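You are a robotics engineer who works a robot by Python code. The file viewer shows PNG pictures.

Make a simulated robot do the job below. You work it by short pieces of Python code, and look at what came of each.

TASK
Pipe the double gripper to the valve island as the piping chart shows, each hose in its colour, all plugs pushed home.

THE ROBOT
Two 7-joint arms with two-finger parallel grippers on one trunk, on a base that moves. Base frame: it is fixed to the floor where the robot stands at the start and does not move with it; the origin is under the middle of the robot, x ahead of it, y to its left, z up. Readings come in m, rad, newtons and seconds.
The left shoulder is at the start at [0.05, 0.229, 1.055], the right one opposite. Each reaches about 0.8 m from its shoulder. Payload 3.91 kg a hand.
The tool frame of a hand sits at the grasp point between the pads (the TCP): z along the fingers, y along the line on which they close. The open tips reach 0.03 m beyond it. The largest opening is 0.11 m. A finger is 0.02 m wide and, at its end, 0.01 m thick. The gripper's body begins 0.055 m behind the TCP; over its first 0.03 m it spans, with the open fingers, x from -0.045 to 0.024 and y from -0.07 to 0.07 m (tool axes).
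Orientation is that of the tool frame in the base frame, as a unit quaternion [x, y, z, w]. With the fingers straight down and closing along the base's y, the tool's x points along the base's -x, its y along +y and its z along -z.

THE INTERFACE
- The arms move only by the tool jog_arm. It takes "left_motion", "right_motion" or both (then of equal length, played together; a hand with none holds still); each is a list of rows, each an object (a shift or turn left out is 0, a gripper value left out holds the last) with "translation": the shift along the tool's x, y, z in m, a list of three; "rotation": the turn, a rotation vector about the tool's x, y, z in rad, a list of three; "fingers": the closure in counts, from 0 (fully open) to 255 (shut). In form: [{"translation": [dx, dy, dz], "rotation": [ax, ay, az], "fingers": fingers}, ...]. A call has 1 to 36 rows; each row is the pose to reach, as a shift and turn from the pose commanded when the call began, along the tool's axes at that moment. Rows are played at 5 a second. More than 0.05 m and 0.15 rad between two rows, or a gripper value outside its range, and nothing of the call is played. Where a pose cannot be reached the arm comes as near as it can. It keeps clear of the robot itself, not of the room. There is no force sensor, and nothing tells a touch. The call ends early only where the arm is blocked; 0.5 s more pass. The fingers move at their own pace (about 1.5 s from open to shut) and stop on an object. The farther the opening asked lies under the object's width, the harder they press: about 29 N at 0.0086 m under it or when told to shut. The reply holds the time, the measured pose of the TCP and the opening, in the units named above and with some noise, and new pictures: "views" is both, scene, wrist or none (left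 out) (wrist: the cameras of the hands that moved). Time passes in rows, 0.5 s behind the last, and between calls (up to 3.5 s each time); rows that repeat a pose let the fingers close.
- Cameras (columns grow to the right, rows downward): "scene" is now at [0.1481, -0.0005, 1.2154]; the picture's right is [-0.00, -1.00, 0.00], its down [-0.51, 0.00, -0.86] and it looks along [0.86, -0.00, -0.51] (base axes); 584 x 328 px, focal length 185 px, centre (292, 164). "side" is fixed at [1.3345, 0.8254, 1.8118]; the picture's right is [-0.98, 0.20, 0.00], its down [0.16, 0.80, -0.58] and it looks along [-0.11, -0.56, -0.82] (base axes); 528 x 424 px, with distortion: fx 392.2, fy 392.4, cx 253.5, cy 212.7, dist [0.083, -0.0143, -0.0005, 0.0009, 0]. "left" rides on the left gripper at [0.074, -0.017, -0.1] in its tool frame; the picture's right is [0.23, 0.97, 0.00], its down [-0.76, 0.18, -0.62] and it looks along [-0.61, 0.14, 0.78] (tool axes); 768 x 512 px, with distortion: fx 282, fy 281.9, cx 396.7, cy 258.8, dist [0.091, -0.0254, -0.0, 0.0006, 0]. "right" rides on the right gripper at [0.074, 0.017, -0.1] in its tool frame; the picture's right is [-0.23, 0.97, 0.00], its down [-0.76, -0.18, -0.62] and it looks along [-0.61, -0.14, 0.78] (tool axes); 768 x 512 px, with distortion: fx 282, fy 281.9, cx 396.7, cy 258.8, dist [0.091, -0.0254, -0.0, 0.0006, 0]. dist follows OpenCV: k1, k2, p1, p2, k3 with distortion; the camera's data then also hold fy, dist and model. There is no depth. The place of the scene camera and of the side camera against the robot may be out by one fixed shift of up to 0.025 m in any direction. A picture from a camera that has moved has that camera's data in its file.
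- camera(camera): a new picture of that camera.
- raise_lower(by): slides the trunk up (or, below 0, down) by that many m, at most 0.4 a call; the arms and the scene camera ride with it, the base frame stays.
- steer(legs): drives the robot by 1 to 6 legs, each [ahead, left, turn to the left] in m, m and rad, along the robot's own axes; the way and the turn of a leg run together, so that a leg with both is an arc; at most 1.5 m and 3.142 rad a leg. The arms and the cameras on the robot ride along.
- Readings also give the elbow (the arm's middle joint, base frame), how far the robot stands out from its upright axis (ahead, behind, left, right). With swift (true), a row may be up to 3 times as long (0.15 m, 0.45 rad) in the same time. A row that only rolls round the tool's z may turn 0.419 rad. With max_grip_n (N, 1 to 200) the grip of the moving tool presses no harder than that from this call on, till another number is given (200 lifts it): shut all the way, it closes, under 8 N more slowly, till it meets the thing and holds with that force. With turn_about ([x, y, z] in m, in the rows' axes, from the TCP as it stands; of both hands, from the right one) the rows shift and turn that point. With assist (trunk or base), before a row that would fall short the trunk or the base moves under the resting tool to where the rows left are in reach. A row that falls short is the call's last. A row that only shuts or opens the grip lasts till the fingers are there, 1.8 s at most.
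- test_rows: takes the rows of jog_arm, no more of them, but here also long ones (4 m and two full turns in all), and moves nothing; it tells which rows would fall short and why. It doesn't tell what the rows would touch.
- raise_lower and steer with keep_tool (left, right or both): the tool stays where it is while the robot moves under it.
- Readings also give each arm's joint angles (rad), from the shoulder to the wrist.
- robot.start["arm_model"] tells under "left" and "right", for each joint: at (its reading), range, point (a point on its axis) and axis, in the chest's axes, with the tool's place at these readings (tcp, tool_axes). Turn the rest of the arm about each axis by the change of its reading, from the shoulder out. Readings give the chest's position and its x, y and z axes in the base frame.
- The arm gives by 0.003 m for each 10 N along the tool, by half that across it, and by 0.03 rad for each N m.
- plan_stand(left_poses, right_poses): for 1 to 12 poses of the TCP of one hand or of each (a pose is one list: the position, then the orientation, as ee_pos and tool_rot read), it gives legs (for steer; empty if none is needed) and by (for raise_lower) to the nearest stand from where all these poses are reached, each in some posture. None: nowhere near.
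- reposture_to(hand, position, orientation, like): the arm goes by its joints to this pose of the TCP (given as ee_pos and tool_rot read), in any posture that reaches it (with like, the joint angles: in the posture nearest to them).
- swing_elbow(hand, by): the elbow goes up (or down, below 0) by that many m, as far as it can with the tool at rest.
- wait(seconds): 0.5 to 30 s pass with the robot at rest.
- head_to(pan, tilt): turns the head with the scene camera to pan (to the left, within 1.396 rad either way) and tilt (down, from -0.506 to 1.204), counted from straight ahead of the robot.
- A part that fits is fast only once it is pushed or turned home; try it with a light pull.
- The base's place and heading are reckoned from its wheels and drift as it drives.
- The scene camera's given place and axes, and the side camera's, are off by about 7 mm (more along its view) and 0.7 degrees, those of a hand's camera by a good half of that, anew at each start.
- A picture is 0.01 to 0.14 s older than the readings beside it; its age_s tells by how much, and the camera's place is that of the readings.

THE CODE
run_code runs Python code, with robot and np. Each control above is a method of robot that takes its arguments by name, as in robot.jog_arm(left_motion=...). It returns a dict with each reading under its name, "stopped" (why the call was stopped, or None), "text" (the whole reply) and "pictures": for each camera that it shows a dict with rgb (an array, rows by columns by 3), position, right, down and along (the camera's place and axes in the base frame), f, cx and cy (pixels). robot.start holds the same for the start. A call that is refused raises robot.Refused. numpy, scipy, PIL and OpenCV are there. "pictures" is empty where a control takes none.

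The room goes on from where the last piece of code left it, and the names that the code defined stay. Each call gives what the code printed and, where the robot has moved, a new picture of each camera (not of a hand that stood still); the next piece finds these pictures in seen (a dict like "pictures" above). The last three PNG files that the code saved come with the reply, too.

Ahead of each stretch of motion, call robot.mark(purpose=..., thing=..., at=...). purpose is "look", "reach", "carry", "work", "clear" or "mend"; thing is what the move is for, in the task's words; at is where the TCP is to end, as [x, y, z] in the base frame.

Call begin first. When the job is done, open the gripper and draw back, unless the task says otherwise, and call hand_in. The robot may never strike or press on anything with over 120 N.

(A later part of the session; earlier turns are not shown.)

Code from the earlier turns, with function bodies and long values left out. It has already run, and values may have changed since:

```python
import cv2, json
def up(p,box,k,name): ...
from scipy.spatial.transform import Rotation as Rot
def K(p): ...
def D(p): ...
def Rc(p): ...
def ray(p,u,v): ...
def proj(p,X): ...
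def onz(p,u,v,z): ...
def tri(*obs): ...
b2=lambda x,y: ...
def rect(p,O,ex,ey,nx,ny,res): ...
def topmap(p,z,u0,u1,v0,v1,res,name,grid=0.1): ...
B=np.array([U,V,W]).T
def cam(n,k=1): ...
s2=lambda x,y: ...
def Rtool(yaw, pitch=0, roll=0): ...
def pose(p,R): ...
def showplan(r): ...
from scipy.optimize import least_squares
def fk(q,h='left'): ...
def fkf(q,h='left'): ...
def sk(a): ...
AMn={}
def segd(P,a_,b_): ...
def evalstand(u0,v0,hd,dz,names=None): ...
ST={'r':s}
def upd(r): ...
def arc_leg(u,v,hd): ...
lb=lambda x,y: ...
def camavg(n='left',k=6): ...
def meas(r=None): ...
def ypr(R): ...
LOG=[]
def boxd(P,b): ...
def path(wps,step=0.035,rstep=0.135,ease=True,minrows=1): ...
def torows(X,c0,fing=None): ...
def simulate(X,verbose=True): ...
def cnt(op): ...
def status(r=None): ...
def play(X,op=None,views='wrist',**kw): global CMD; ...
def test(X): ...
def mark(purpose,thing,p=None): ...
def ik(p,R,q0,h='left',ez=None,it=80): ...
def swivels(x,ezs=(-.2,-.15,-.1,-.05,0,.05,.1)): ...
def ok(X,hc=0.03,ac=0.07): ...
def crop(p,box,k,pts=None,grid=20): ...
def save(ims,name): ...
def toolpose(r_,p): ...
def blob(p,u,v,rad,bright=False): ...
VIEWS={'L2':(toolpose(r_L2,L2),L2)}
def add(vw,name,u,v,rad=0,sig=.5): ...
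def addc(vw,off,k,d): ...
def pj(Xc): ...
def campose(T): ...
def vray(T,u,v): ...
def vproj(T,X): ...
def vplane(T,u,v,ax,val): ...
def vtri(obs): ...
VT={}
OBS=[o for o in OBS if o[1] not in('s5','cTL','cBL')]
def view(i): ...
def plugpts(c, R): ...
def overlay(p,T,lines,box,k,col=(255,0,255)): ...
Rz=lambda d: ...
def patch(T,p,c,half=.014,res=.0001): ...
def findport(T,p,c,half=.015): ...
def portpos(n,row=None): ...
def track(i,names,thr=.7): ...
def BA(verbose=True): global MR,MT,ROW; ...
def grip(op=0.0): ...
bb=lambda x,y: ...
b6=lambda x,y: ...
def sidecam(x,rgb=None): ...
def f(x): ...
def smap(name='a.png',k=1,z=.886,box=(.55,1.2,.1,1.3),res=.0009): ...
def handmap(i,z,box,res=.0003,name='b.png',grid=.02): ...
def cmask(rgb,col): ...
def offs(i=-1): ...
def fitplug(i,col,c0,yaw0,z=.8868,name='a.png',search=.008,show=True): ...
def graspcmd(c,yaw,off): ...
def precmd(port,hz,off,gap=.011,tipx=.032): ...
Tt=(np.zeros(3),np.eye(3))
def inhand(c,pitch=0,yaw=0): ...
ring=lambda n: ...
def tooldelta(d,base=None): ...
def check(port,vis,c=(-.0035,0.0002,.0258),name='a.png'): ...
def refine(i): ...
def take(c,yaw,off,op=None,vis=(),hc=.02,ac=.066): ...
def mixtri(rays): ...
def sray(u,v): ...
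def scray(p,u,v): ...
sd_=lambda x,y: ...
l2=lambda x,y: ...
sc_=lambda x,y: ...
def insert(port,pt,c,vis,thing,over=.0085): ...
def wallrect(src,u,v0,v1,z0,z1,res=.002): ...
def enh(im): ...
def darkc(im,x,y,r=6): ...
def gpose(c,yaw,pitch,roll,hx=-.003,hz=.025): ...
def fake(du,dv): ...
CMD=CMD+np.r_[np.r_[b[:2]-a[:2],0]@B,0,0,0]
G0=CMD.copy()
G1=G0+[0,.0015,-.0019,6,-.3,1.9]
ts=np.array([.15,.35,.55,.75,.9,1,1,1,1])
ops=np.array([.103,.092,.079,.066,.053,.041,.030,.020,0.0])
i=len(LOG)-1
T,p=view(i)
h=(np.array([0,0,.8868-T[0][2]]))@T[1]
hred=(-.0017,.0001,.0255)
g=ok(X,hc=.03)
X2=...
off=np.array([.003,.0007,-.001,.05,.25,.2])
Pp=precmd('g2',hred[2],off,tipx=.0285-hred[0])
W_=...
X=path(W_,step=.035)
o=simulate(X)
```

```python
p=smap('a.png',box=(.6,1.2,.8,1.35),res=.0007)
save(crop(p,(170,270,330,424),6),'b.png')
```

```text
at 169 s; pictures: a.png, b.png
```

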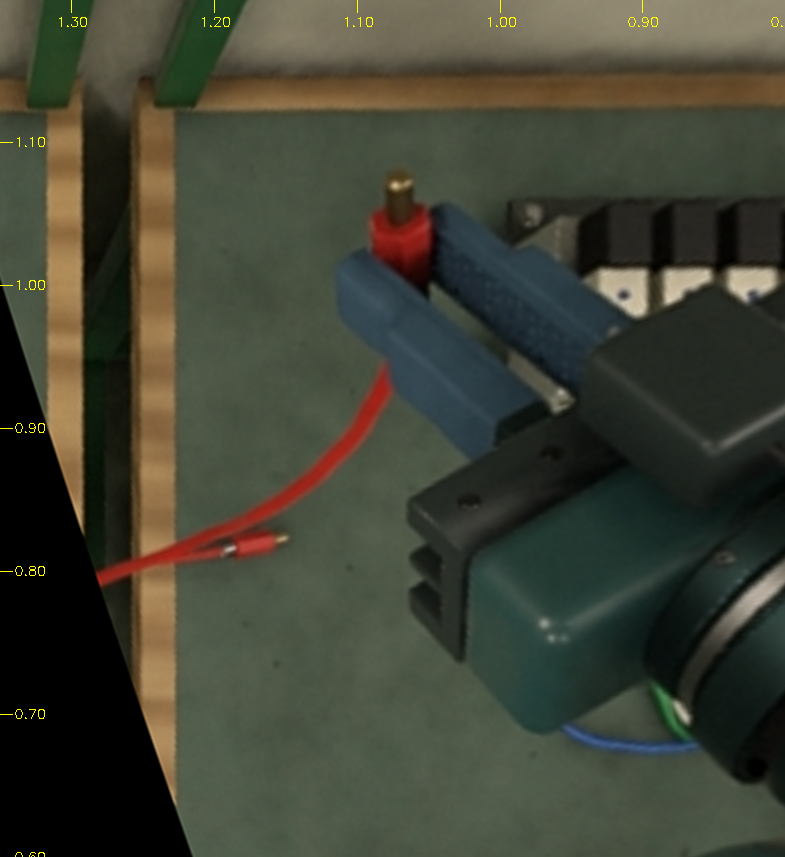

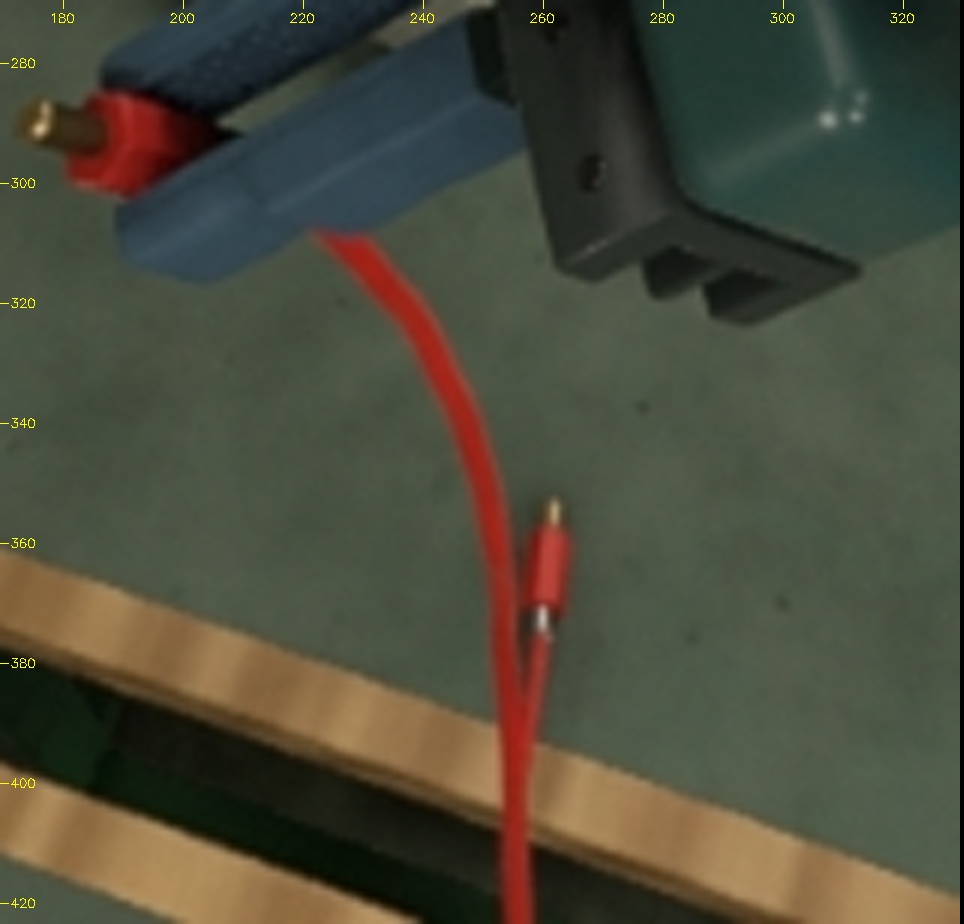

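```python
W_=[[.92,1.20,1.53,30,64,0],[1.005,1.14,1.575,32,74,0],[.985,1.115,1.565,30,72,0],[.905,1.04,1.485,20,55,0]]
X1=path(W_[:2],step=.026,rstep=.1)
c0=CMD.copy();CMD=X1[-1].copy();X2=path(W_[2:],step=.026,rstep=.1);CMD=c0
X=np.vstack([X1,X2]);print(len(X1),len(X2))
g=ok(X,hc=.03)
if g:
    mark('carry','red hose, free end laid down beside the island',X[-1]);play(X)
    smap('a.png',box=(.6,1.2,.5,1.35),res=.0008)
```

```text
11 8
rows 19 ikerr 0.0000 arm-chart 0.378@0 hand-chart 0.391@18 fing-chart 0.487@18 island 0.476@18 block 0.554@18 dg 0.410@18 wall 0.161@10 post 0.181@10 sign 0.115@10 elbow z 1.42 q [ 0.33  2.38  0.29  1.5   1.44 -1.83  1.04]
every row is in reach
t 173.4 pos [0.9081 1.0375 1.485 ] ypr [19.29 55.29  0.95] cmd [ 0.905  1.04   1.485 20.    55.     0.   ] open 0.015 
 q [0.288, 2.332, 0.374, 1.494, 1.381, -1.883, 1.035] elbow [0.6606 1.1999 1.4096] chest [0.2921 0.9444 1.1942] arm-chart 0.378
  ! left joints allow a turn about the tool's z of [4.014, -1.92]
LOG 84
at 173 s; pictures: scene, left, side, a.png
```

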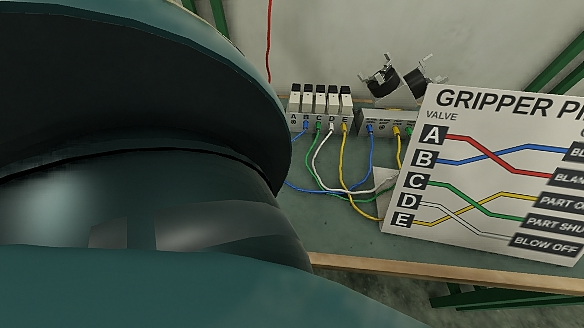

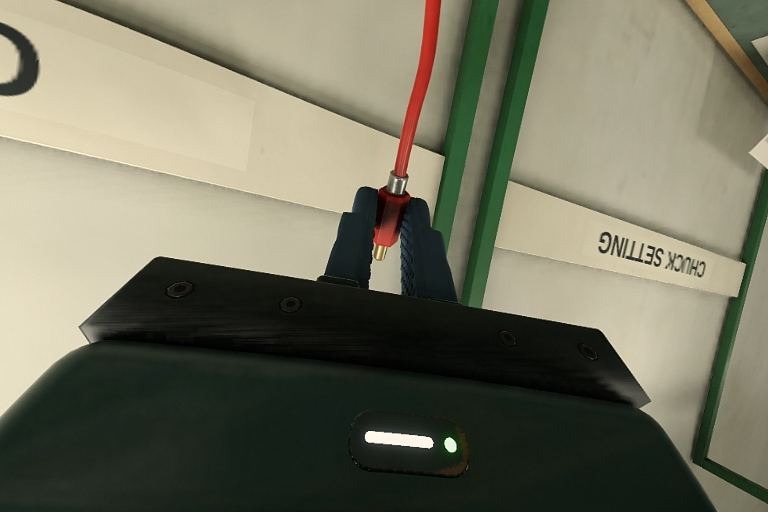

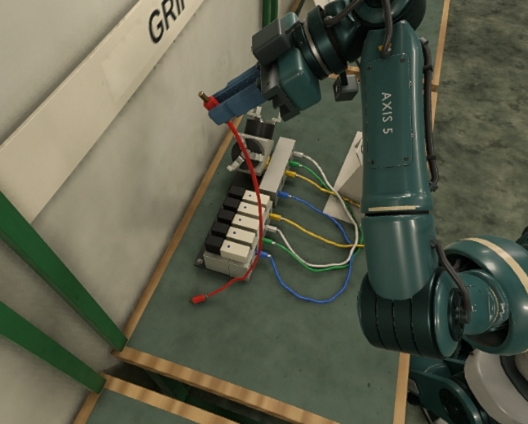

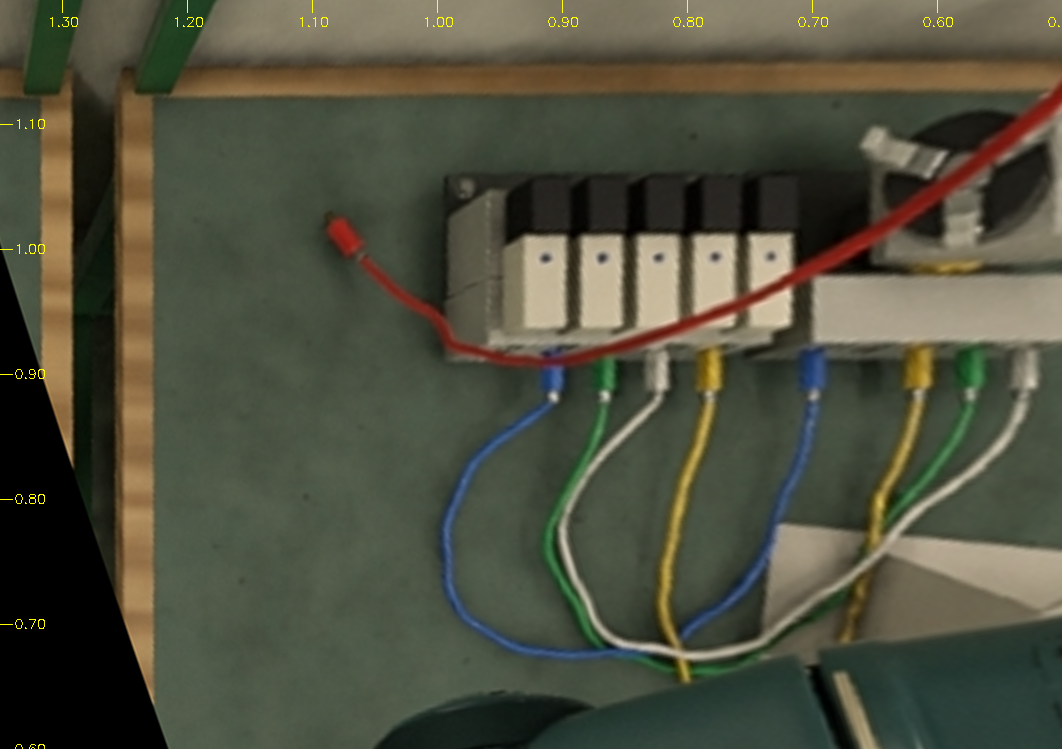

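```python
W_=[[.84,1.0,1.37,8,35,0],[.835,.945,1.20,0,14,0],[.852,.865,1.06,0,3,0],[.864,.79,1.0,0,0,0],[.864,.715,.986,0,0,0],Pp+[-.001,0,.022,0,0,0],Pp]
X=path(W_,step=.033);print(len(X))
g=ok(X,hc=.03)
if g:
    mark('carry','red plug to port BLANK SHUT',X[-1]);play(X)
    pt=check('g2',['g2','A'],hred)
    smap('b.png',box=(.6,1.2,.5,1.35),res=.0008)
```

```text
23
rows 23 ikerr 0.0000 arm-chart 0.114@22 hand-chart 0.039@18 fing-chart 0.115@22 island 0.043@22 block 0.048@22 dg 0.035@22 wall 0.240@22 post 0.299@0 sign 0.222@0 elbow z 1.29 q [-1.14  2.55  0.57  1.31  2.21 -1.01  1.3 ]
every row is in reach
t 178.8 pos [0.8738 0.6864 0.9445] ypr [ 0.21 -0.06  0.22] cmd [ 0.8698  0.6852  0.9479  0.4273 -0.25   -0.2   ] open 0.015 
 q [-1.171, 2.529, 0.602, 1.299, 2.164, -1.023, 1.306] elbow [0.7875 0.9328 1.2805] chest [0.2917 0.9432 1.1944] arm-chart 0.115
  ! left joints allow a turn about the tool's z of [4.189, -1.745]
LOG 85
g2 low 0.67
A low 0.3

port in tool [-0.0407 -0.0003  0.0229] off [ 0.0035  0.0011 -0.0036 -0.2474  0.2313  0.4219] shoulder gap 24.3 mm
at 179 s; pictures: scene, left, side, a.png, b.png
```

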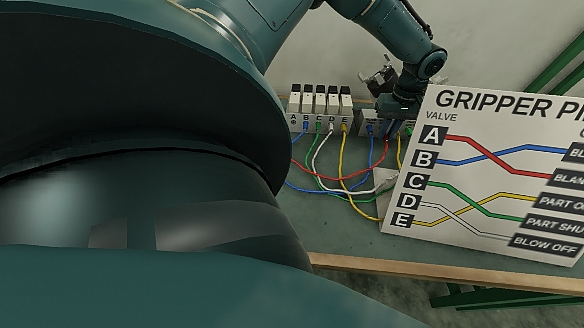

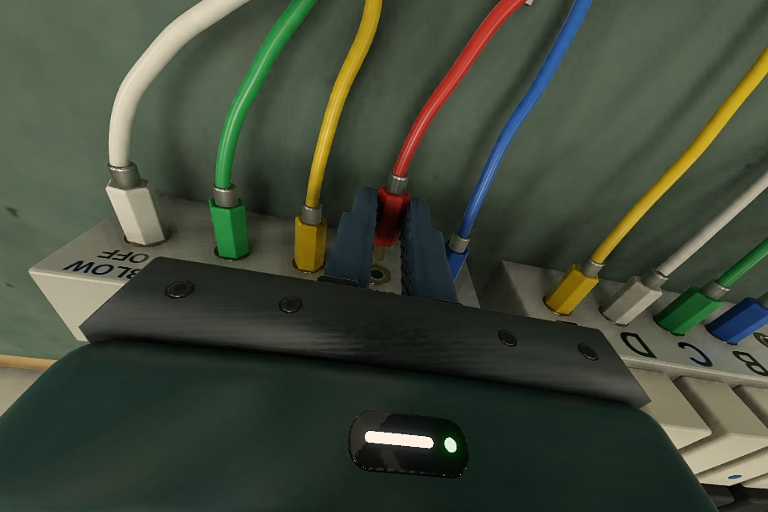

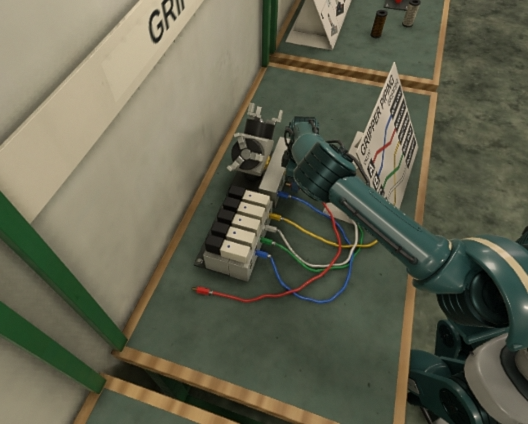

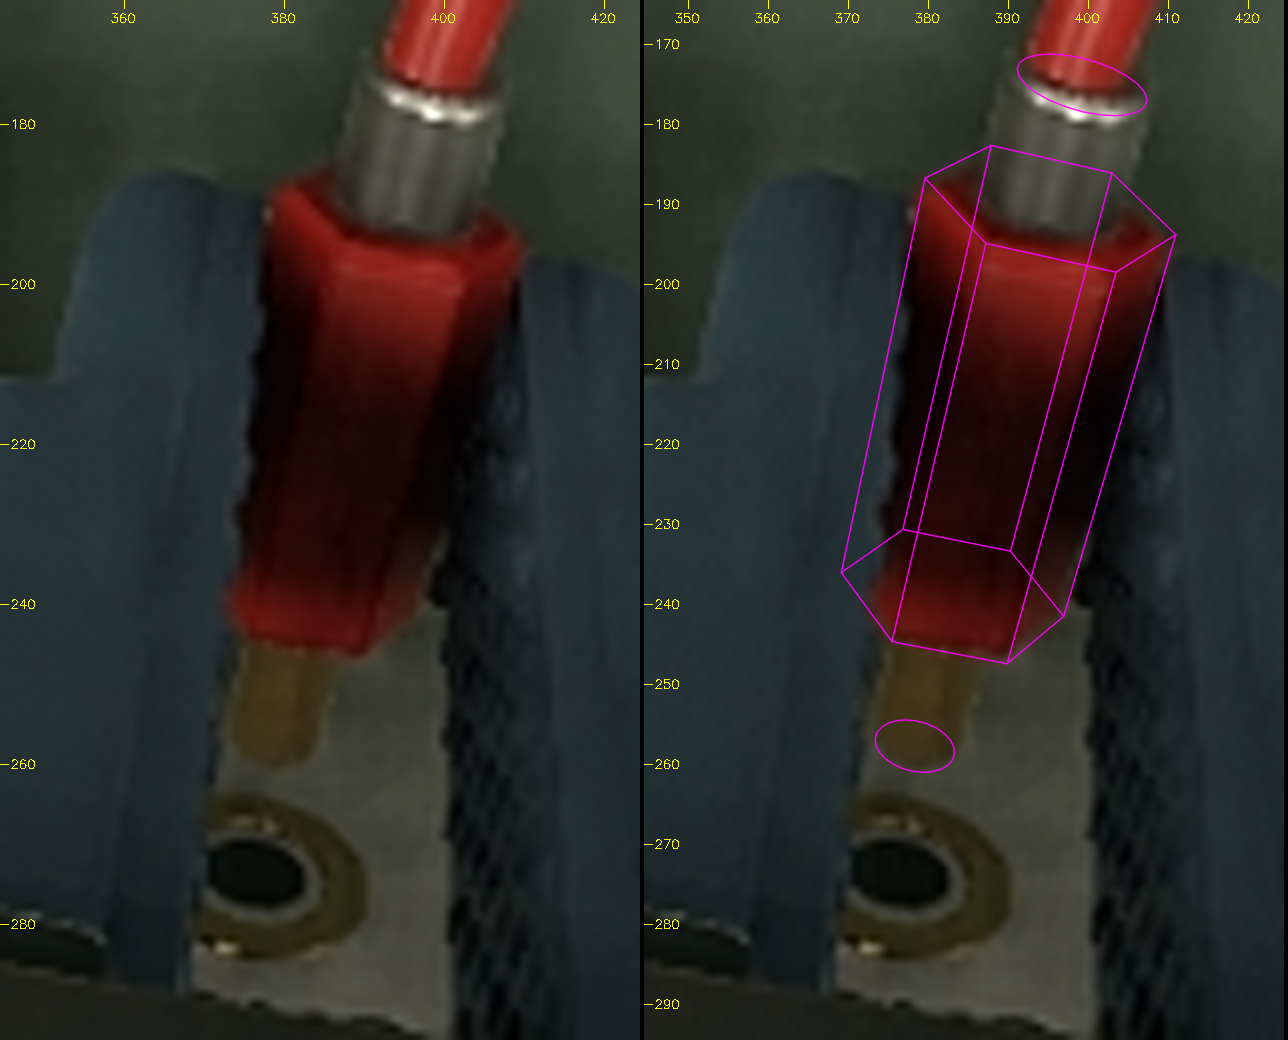

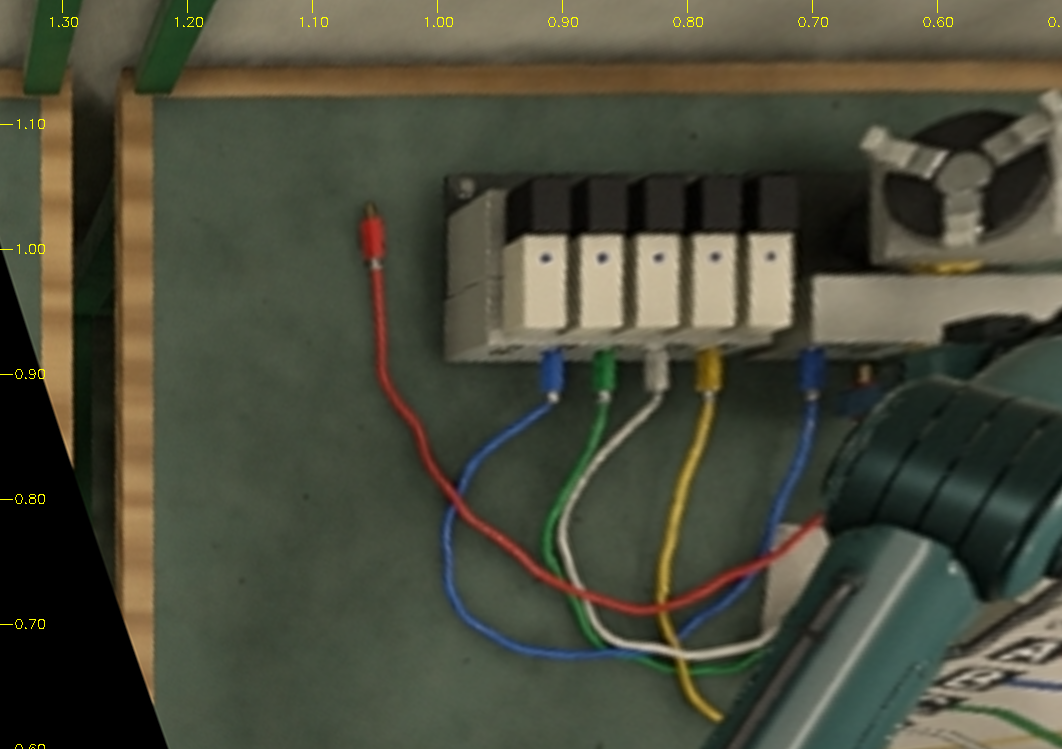

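```python
for j in range(len(LOG)):
    c_=LOG[j]['cmd']
    if LOG[j]['pic'] is not None and c_[0]>.85 and c_[0]<.91 and c_[2]<1.0 and abs(c_[3])<10: print(j,c_[:3],j in VT,[o[1] for o in OBS if o[0]==j])
i=85;T,p=view(i);L=[]
for n in ['g1','g3','g4','g5','E','D','C','B']: L+=plugpts(portpos(n)-[.0149,0,0],Rz(0.48))[:4]
a_=np.radians(np.arange(0,361,10))
for r_ in(.0033,.008): L.append(portpos('g2')+np.c_[0*a_,r_*np.cos(a_),r_*np.sin(a_)])
save(overlay(p,T,L,(90,150,410,300),4),'a.png');save(overlay(p,T,L,(440,220,768,380),4),'b.png')
```

```text
17 [0.8689 0.7255 0.9492] True ['A', 'B', 'C', 'D', 'E', 'g2', 'g3', 'g4', 'g5']
18 [0.8931 0.7246 0.9491] True ['A', 'B', 'C', 'D', 'E', 'g2', 'g3', 'g4', 'g5']
19 [0.8991 0.7247 0.9491] True ['A', 'B', 'C', 'D', 'E', 'g2', 'g3', 'g4']
20 [0.9021 0.7247 0.9491] True ['A', 'B', 'C', 'D', 'E', 'g2', 'g3', 'g4']
21 [0.8918 0.7246 0.9491] True ['A', 'B', 'C', 'D', 'E', 'g2', 'g3', 'g4']
22 [0.8918 0.7246 0.9491] False []
26 [0.8693 0.645  0.949 ] True ['C', 'D', 'E', 'g4', 'g5']
27 [0.9034 0.6455 0.9496] True ['D', 'E', 'g4', 'g5']
28 [0.8929 0.6454 0.9496] True ['D', 'E', 'g4', 'g5']
29 [0.8929 0.6454 0.9496] True ['D', 'E', 'g5']
32 [0.8706 0.6054 0.9487] True ['D', 'E', 'g2', 'g5']
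33 [0.9022 0.6058 0.9488] True ['E', 'g2', 'g5']
34 [0.8917 0.6058 0.9488] True ['E', 'g2', 'g5']
35 [0.8917 0.6058 0.9488] False []
39 [0.8697 0.8052 0.9489] True ['A', 'B', 'C', 'g2']
40 [0.9028 0.8055 0.9488] True ['A', 'B', 'C', 'g2']
41 [0.8923 0.8054 0.9488] True ['A', 'B', 'C', 'g2']
42 [0.8923 0.8054 0.9488] False []
46 [0.8688 0.8854 0.9471] True ['A', 'D']
47 [0.9028 0.8857 0.9467] True ['A', 'D']
48 [0.8923 0.8856 0.9467] True ['A', 'D']
49 [0.8923 0.8856 0.9467] False []
58 [0.8682 0.9253 0.9466] True ['D']
59 [0.9014 0.9257 0.9469] True ['D']
60 [0.8909 0.9256 0.947 ] True ['D']
61 [0.8909 0.9256 0.947 ] False []
67 [0.8704 0.5655 0.9502] True ['g2']
68 [0.9041 0.5664 0.9501] True ['g2']
69 [0.8936 0.5663 0.9502] True ['g2']
70 [0.8936 0.5663 0.9502] False []
74 [0.8701 0.8455 0.948 ] True ['A', 'g2']
75 [0.9023 0.8454 0.9479] True ['A']
76 [0.8918 0.8453 0.9479] True ['A']
77 [0.8918 0.8453 0.9479] False []
85 [0.8698 0.6852 0.9479] False []
at 179 s; pictures: a.png, b.png
```

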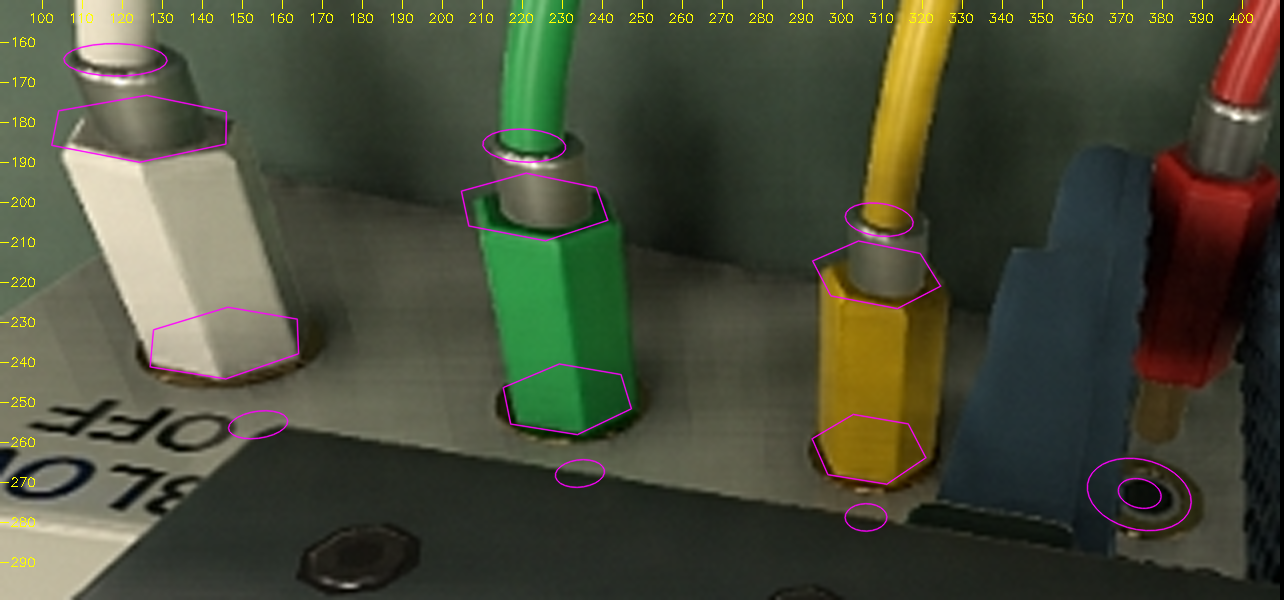

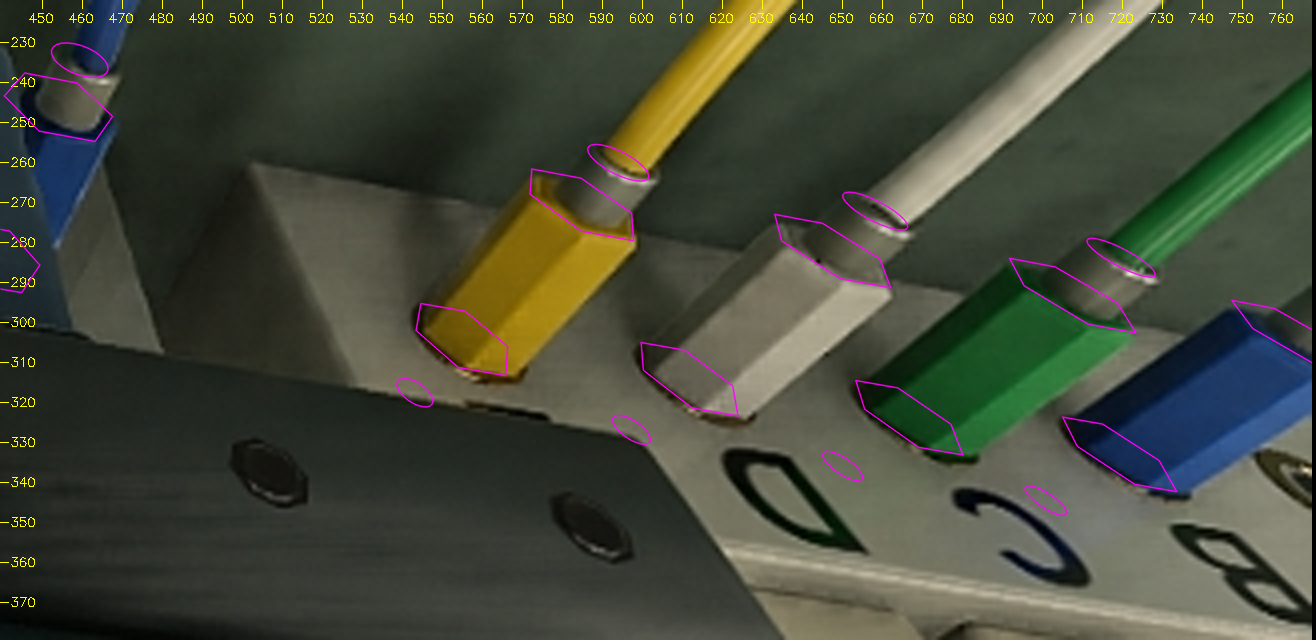

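```python
def lettertrack(i,refs,items):
    T,p=view(i);obs=[];ims=[]
    for n,dz,dv,hf in items:
        c=portpos(n)+[.0005,dv,dz]
        for j in refs:
            Tj,pj_=view(j)
            a=patch(Tj,pj_,c,hf).astype(np.float32).mean(2);b=patch(T,p,c,hf+.003).astype(np.float32).mean(2)
            m=cv2.matchTemplate(b,a,cv2.TM_CCOEFF_NORMED);_,sc,_,loc=cv2.minMaxLoc(m);n_=(m.shape[0]-1)/2
            d=np.array([0,-(loc[0]-n_)*1e-4,-(loc[1]-n_)*1e-4]);print(n,j,'%.2f'%sc,(d*1e3).round(1)[1:])
            ims.append(np.hstack([cv2.resize(a,(150,150)),cv2.resize(b,(150,150))]))
            if sc>.8: obs.append((c,vproj(T,c+d)))
    return obs,np.vstack(ims).astype(np.uint8)
obs,im=lettertrack(85,[17,26],[('D',.016,0,.0065),('C',.016,0,.0065),('B',.016,0,.0065),('g5',.0135,-.004,.004),('g2',0,.003,.005)])
save(np.dstack([im]*3),'a.png')
def fitT(i,obs):
    T0_=VIEWS[i][0]
    def f(x):
        T=(T0_[0]+x[:3]*1e-3,T0_[1]@Rot.from_rotvec(x[3:]*1e-3).as_matrix())
        return np.r_[((vproj(T,np.array([o[0] for o in obs]))-np.array([o[1] for o in obs]))/.3).ravel(),x[:3]/1.5,x[3:]/1.5]
    so=least_squares(f,np.zeros(6),loss='soft_l1',f_scale=2);x=so.x;print('corr',x.round(2),'res px',(so.fun[:-6]*.3).round(1))
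    VT[i]=(T0_[0]+x[:3]*1e-3,T0_[1]@Rot.from_rotvec(x[3:]*1e-3).as_matrix())
fitT(85,obs);T,p=view(85);pt=(portpos('g2')-T[0])@T[1];print(pt)
```

```text
D 17 0.53 [1.  0.3]
D 26 0.99 [0.6 0.6]
C 17 0.98 [0.6 0.7]
C 26 0.97 [0.4 0.7]
B 17 0.98 [0.3 0.8]
B 26 0.07 [1.4 3. ]
g5 17 0.95 [1.2 0.3]
g5 26 0.42 [2.9 0.5]
g2 17 0.91 [1.4 0.5]
g2 26 0.50 [-3.  -2.6]
corr [-0.16 -1.26 -0.31  0.11  0.   -1.02] res px [ 0.2  0.1 -0.1 -0.   0.2  0.  -0.1 -0.1  0.1  0.1 -0.3 -0.1]
[-0.0408  0.001   0.0226]
at 179 s; pictures: a.png
```

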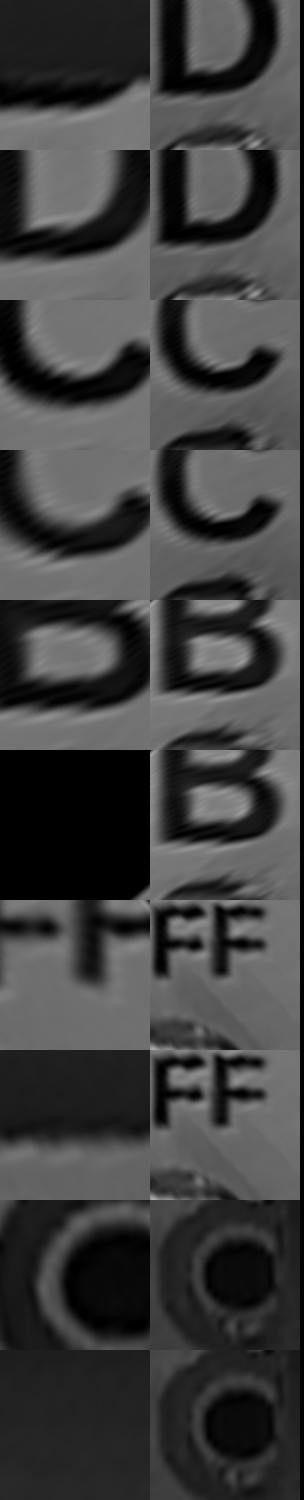

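```python
check_old=check
def check(port,vis,c,name='a.png'):
    i=len(LOG)-1;view(i);obs,_=lettertrack(i,vis[0],vis[1])
    if len(obs)>=2: fitT(i,obs)
    T,p=view(i)
    pt=(portpos(port)-T[0])@T[1];print('port in tool',pt,'off',offs(i),'shoulder gap %.1f mm'%((c[0]-.0147-pt[0])*1e3))
    save([crop(p,(345,165,425,295),8),overlay(p,Tt,inhand(c),(345,165,425,295),8)],name);return pt
hred=(-.002,.0001,.0255)
vis=([21,28],[('D',.016,0,.0065),('C',.016,0,.0065),('E',.016,0,.0065),('g5',.0135,-.004,.004),('g4',.0135,0,.004),('g3',.0135,-.004,.004)])
good=insert('g2',pt,hred,vis,'push red plug into port BLANK SHUT');print(good)
```

```text
t 179.9 pos [0.8907 0.6874 0.9467] ypr [ 0.07 -0.5   0.11] cmd [ 0.9022  0.6863  0.9507  0.4273 -0.25   -0.2   ] open 0.015 
 q [-1.166, 2.56, 0.536, 1.218, 2.271, -1.026, 1.199] elbow [0.7846 0.9246 1.2826] chest [0.2923 0.9425 1.194 ] arm-chart 0.128
  ! left hand out of reach, approached as far as the arm can row 5 (row 5: joint 1, 2 at its end (1 is at the shoulder); short by 0.005 m and 0.0 rad)
  ! left joints allow a turn about the tool's z of [4.189, -1.745]
LOG 86
D 21 0.99 [ 0.9 -0.8]
D 28 0.98 [ 0.7 -0.7]
C 21 0.98 [ 0.8 -0.8]
C 28 0.21 [ 0.3 -1.8]
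E 21 0.96 [ 1.1 -0.8]
E 28 0.97 [ 0.8 -0.7]
g5 21 0.27 [ 3.  -0.7]
g5 28 0.94 [ 0.7 -0.7]
g4 21 0.93 [ 1.1 -0.6]
g4 28 0.96 [ 0.9 -0.7]
g3 21 0.94 [ 1.2 -0.5]
g3 28 0.51 [ 0.9 -0.7]
corr [ 0.05 -1.1   0.61 -1.69 -0.   -1.04] res px [-0.   0.1  0.2 -0.  -0.1  0.  -0.2  0.   0.2  0.   0.3  0.2 -0.3 -0.1  0.1  0.1 -0.3 -0.3]
port in tool [-0.023  -0.      0.0255] off [-0.011  -0.0002 -0.0035 -0.3167 -0.2192  0.4304] shoulder gap 6.3 mm
NOT HOME
False
at 180 s; pictures: scene, left, side, a.png
```

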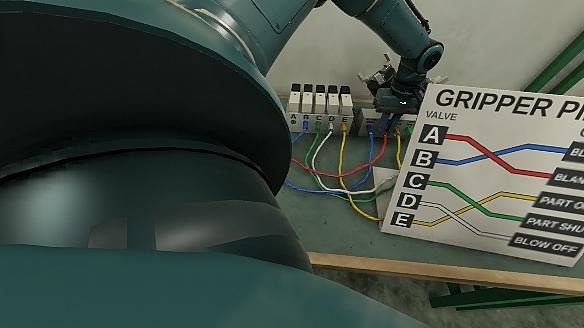

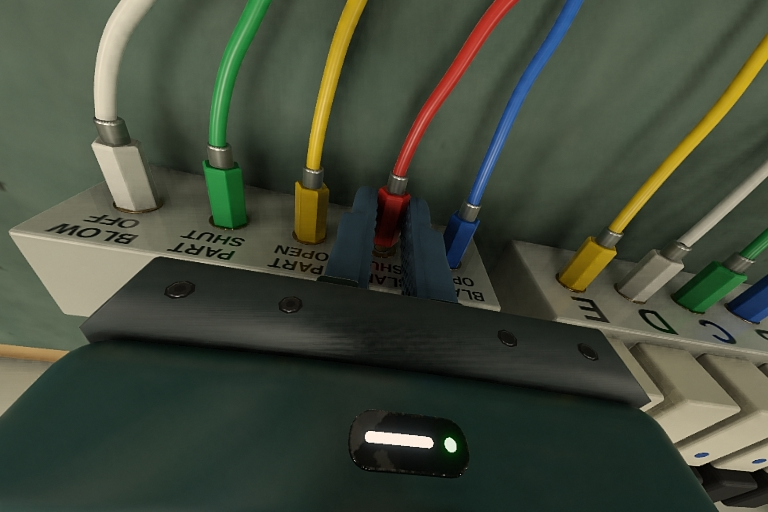

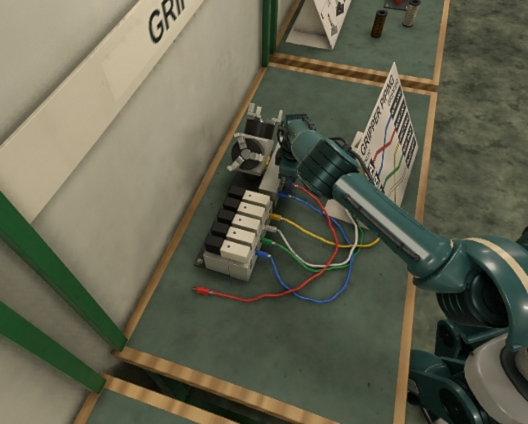

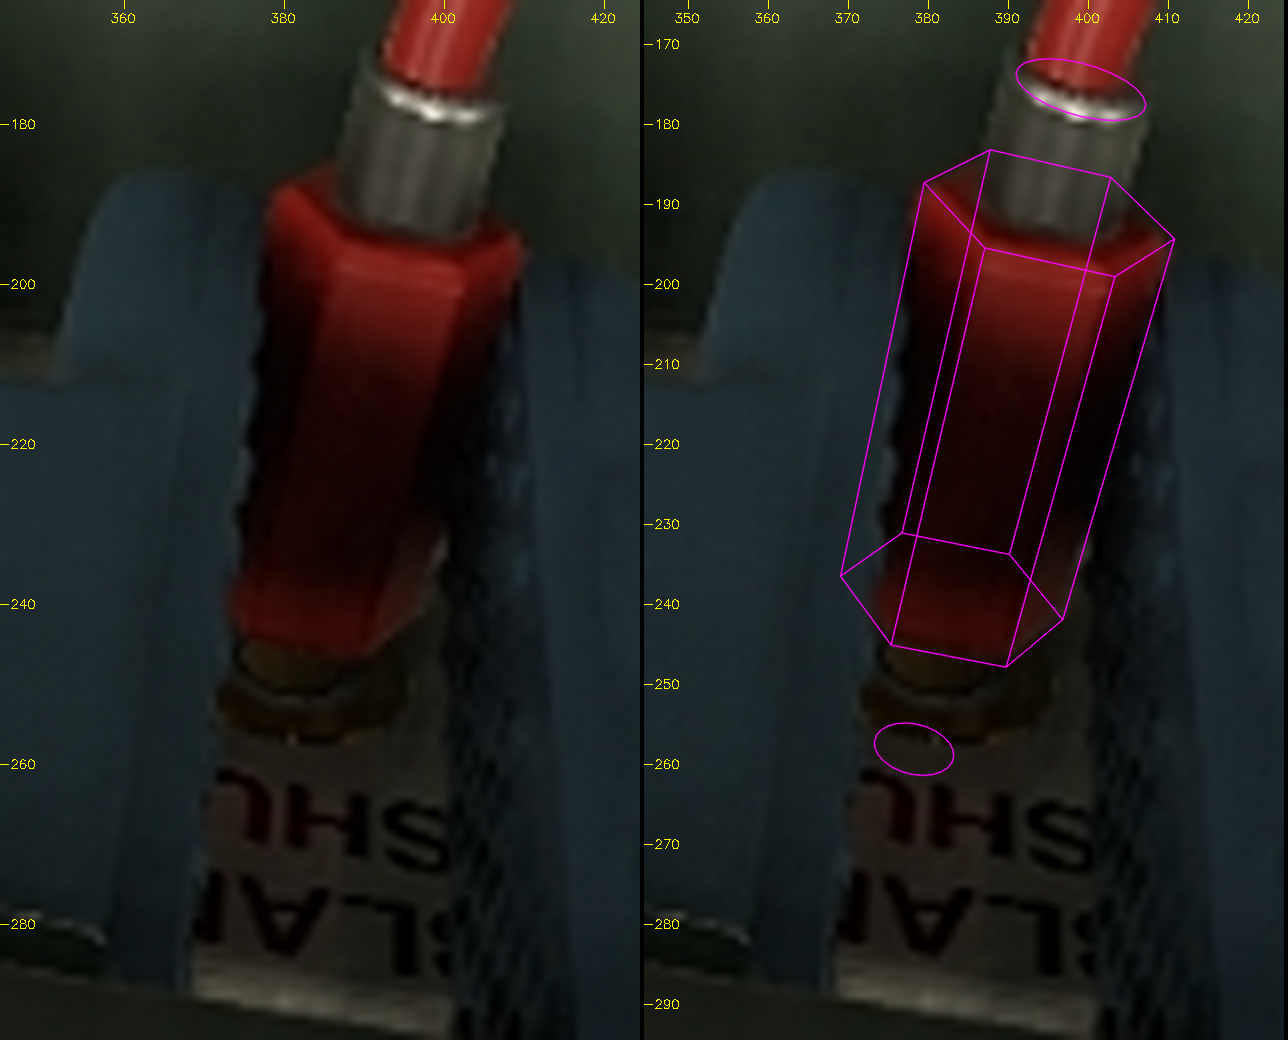

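```python
print(ST['r']['text']);print(AMn['left']['rng'])
i=len(LOG)-1;T,p=view(i);print(T[0],ypr(T[1]))
r=ST['r'];cch=np.array(r['chest position'])@B;Rb=B.T@np.array(r['chest axes']).T;q0=np.array(r['left_joint angles'])
pc=T[0]+T[1]@np.array(hred)
for roll in (-10,-6,-3,0,3,6,10):
    x=gpose(pc+[.016,0,0],.4,0,roll,hx=hred[0],hz=hred[2]);q,e,pts=ik((x[:3]-cch)@Rb,Rb.T@Rtool(*x[3:]),q0);print(roll,q.round(3),'%.4f'%e)
for j,l in enumerate(LOG):
    if any('out of reach' in k for k in l['r']): print(j,l['cmd'],meas(l['r'])[0],[ (k,v) for k,v in l['r'].items() if 'out of reach' in k]); print('  next',LOG[min(j+1,len(LOG)-1)]['cmd'],meas(LOG[min(j+1,len(LOG)-1)]['r'])[0])
```

```text
t: 179.9
left_ee_pos: [1.1137, 0.1597, 0.9467]
left_tool_rot: [0.254, 0.967, 0.002, -0.004]
left_opening: 0.015
left_joint angles: [-1.166, 2.56, 0.536, 1.218, 2.271, -1.026, 1.199]
left_elbow: [1.1386, 0.422, 1.283]
left hand out of reach, approached as far as the arm can: row 5 (row 5: joint 1, 2 at its end (1 is at the shoulder); short by 0.005 m and 0.0 rad)
right_ee_pos: [0.569, 0.2891, 1.2533]
right_tool_rot: [0.669, 0.743, 0.0, 0.0]
right_opening: 0.1099
right_joint angles: [2.032, 0.77, -1.316, 1.812, -1.066, 2.019, -1.937]
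right_elbow: [0.3171, 0.3754, 1.303]
left joints allow a turn about the tool's z of: [4.189, -1.745]
trunk travel left (down, up): [-0.415, 0.088]
robot x, y, heading: [0.7138, 0.6773, -1.465]
stands out: [0.617, 0.295, 0.461, 0.498]
chest position: [0.7185, 0.6764, 1.194]
chest axes: [[0.1035, -0.9946, -0.0001], [0.9946, 0.1035, 0.0003], [-0.0002, -0.0001, 1.0]]
head pan, tilt: [1.049, 0.85]
[[-1.1519  2.9671]
 [-0.4014  2.5656]
 [-2.5656  2.5656]
 [ 0.0349  2.5133]
 [-2.8623  2.8623]
 [-2.0071  2.0071]
 [-3.002   3.002 ]]
[0.8912 0.6861 0.9471] [ 0.1106 -0.4692  0.2304]
-10 [-1.135  2.434  0.549  1.304  2.245 -0.859  1.162] 0.0000
-6 [-1.142  2.499  0.516  1.249  2.291 -0.917  1.151] 0.0000
-3 [-1.142  2.556  0.469  1.21   2.348 -0.952  1.132] 0.0010
0 [-1.142  2.556  0.491  1.212  2.303 -1.001  1.166] 0.0113
3 [-1.142  2.556  0.51   1.216  2.264 -1.048  1.194] 0.0219
6 [-1.142  2.556  0.528  1.22   2.229 -1.094  1.219] 0.0330
10 [-1.142  2.556  0.548  1.226  2.189 -1.152  1.247] 0.0482
0 [ 0.76  0.9   1.09 20.    0.    0.  ] [0.6962 0.7859 1.2418] [('left hand out of reach, approached as far as the arm can', 'row 6 (row 6: joint 1, 6 at its end (1 is at the shoulder); short by 0.004 m and 0.017 rad)')]
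  next [ 0.81  0.87  1.04 20.    0.    0.  ] [0.8078 0.8715 1.0409]
86 [ 0.9022  0.6863  0.9507  0.4273 -0.25   -0.2   ] [0.8907 0.6874 0.9467] [('left hand out of reach, approached as far as the arm can', 'row 5 (row 5: joint 1, 2 at its end (1 is at the shoulder); short by 0.005 m and 0.0 rad)')]
  next [ 0.9022  0.6863  0.9507  0.4273 -0.25   -0.2   ] [0.8907 0.6874 0.9467]
at 180 s; pictures: none, as the robot has not moved
```

```python
for d in (-.004,0,.002,.004,.006,.008,.01,.015,.02,.03):
    t=robot.test_rows(left_motion=[{'translation':[-d,0,0]}])['text'];print(d,t[:130])
# my model: shortfall from the present joint readings
p0,R0,_,_=fkf(q0)
for d in (0,.004,.01,.02,.03):
    q,e,_=ik(p0+R0@[-d,0,0],R0,q0);x_,R_,_,_=fkf(q);print(d,round(e,4),np.linalg.norm(p0+R0@[-d,0,0]-x_).round(4))
```

```text
-0.004 every row is in reach
0 every row is in reach
0.002 every row is in reach
0.004 every row is in reach
0.006 every row is in reach
0.008 every row is in reach
0.01 left hand would fall short: row 1 (row 1: joint 1, 2 at its end (1 is at the shoulder); short by 0.006 m and 0.0 rad; another post
0.015 left hand would fall short: row 1 (row 1: joint 1, 2 at its end (1 is at the shoulder); short by 0.008 m and 0.0 rad; another post
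0.02 left hand would fall short: row 1 (row 1: joint 1, 2 at its end (1 is at the shoulder); short by 0.016 m and 0.0 rad; another post
0.03 left hand would fall short: row 1 (row 1: joint 1, 2 at its end (1 is at the shoulder); short by 0.026 m and 0.0 rad; another post
0 0.0 0.0
0.004 0.0082 0.0053
0.01 0.0109 0.007
0.02 0.0157 0.0101
0.03 0.0207 0.0134
at 180 s; pictures: scene, side
```

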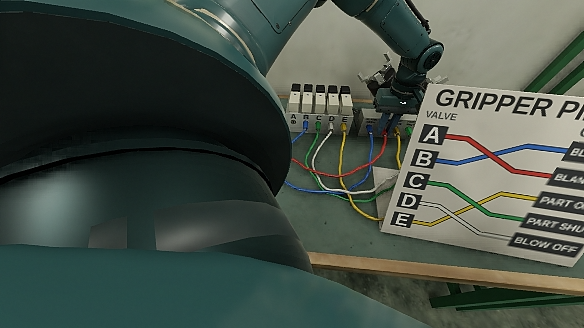

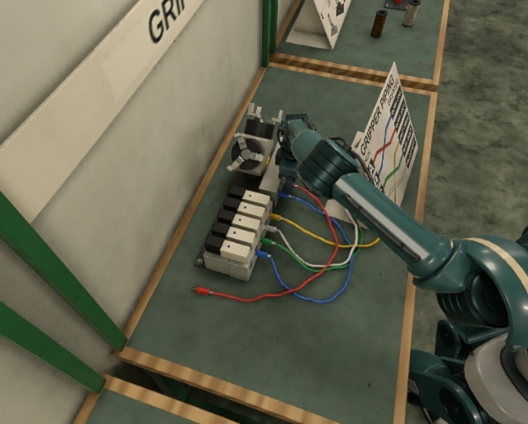

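```python
CMD=np.array([.8907,.6862,.9507,.4273,-.25,-.2])
pcc=CMD[:3]+Rtool(*CMD[3:])@np.array(hred)
X=np.array([gpose(pcc+[du,0,0],CMD[3],CMD[4],CMD[5]+dr,hx=hred[0],hz=hred[2]) for du,dr in((0,-3),(0,-6),(0,-8))])
Xt=np.vstack([X,X[-1]+[.014,0,0,0,0,0]]);test(Xt)
mark('work','push red plug into port BLANK SHUT',X[-1]+[.006,0,0,0,0,0]);play(X)
pt=check('g2',vis,hred)
```

```text
rows 4 ikerr 0.0000 arm-chart 0.132@0 hand-chart 0.078@1 fing-chart 0.135@2 island 0.027@2 block 0.042@2 dg 0.001@3 wall 0.206@3 post 0.483@3 sign 0.265@3 elbow z 1.28 q [-1.13  2.45  0.55  1.29  2.25 -0.9   1.17]
every row is in reach
t 180.8 pos [0.8908 0.6914 0.9468] ypr [ 0.19 -0.56 -7.85] cmd [ 0.8907  0.6898  0.9504  0.4273 -0.25   -8.2   ] open 0.015 
 q [-1.121, 2.457, 0.539, 1.335, 2.239, -0.878, 1.203] elbow [0.7943 0.9565 1.2859] chest [0.2924 0.9425 1.194 ] arm-chart 0.139
  ! left joints allow a turn about the tool's z of [4.189, -1.92]
LOG 87
D 21 0.99 [ 2.9 -1.7]
D 28 0.98 [ 2.7 -1.6]
C 21 0.96 [ 3.  -1.7]
C 28 0.19 [ 3.  -2.4]
E 21 0.92 [ 2.5 -1.7]
E 28 0.94 [ 2.4 -1.7]
g5 21 0.34 [ 3. -2.]
g5 28 0.92 [-0.1 -1.8]
g4 21 0.92 [ 0.5 -1.7]
g4 28 0.96 [ 0.3 -1.8]
g3 21 0.94 [ 0.8 -1.7]
g3 28 0.59 [ 0.6 -1.8]
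corr [ 0.97 -1.33  0.52 -0.44 -0.1  -0.58] res px [-0.2 -0.   0.  -0.1  0.2  0.1 -0.1 -0.   0.   0.  -0.   0.  -0.1 -0.1  0.2  0.1  0.  -0. ]
port in tool [-0.0224  0.      0.0256] off [ 0.0011 -0.0002 -0.0035 -0.182  -0.2779  0.2905] shoulder gap 5.7 mm
at 181 s; pictures: scene, left, side, a.png
```

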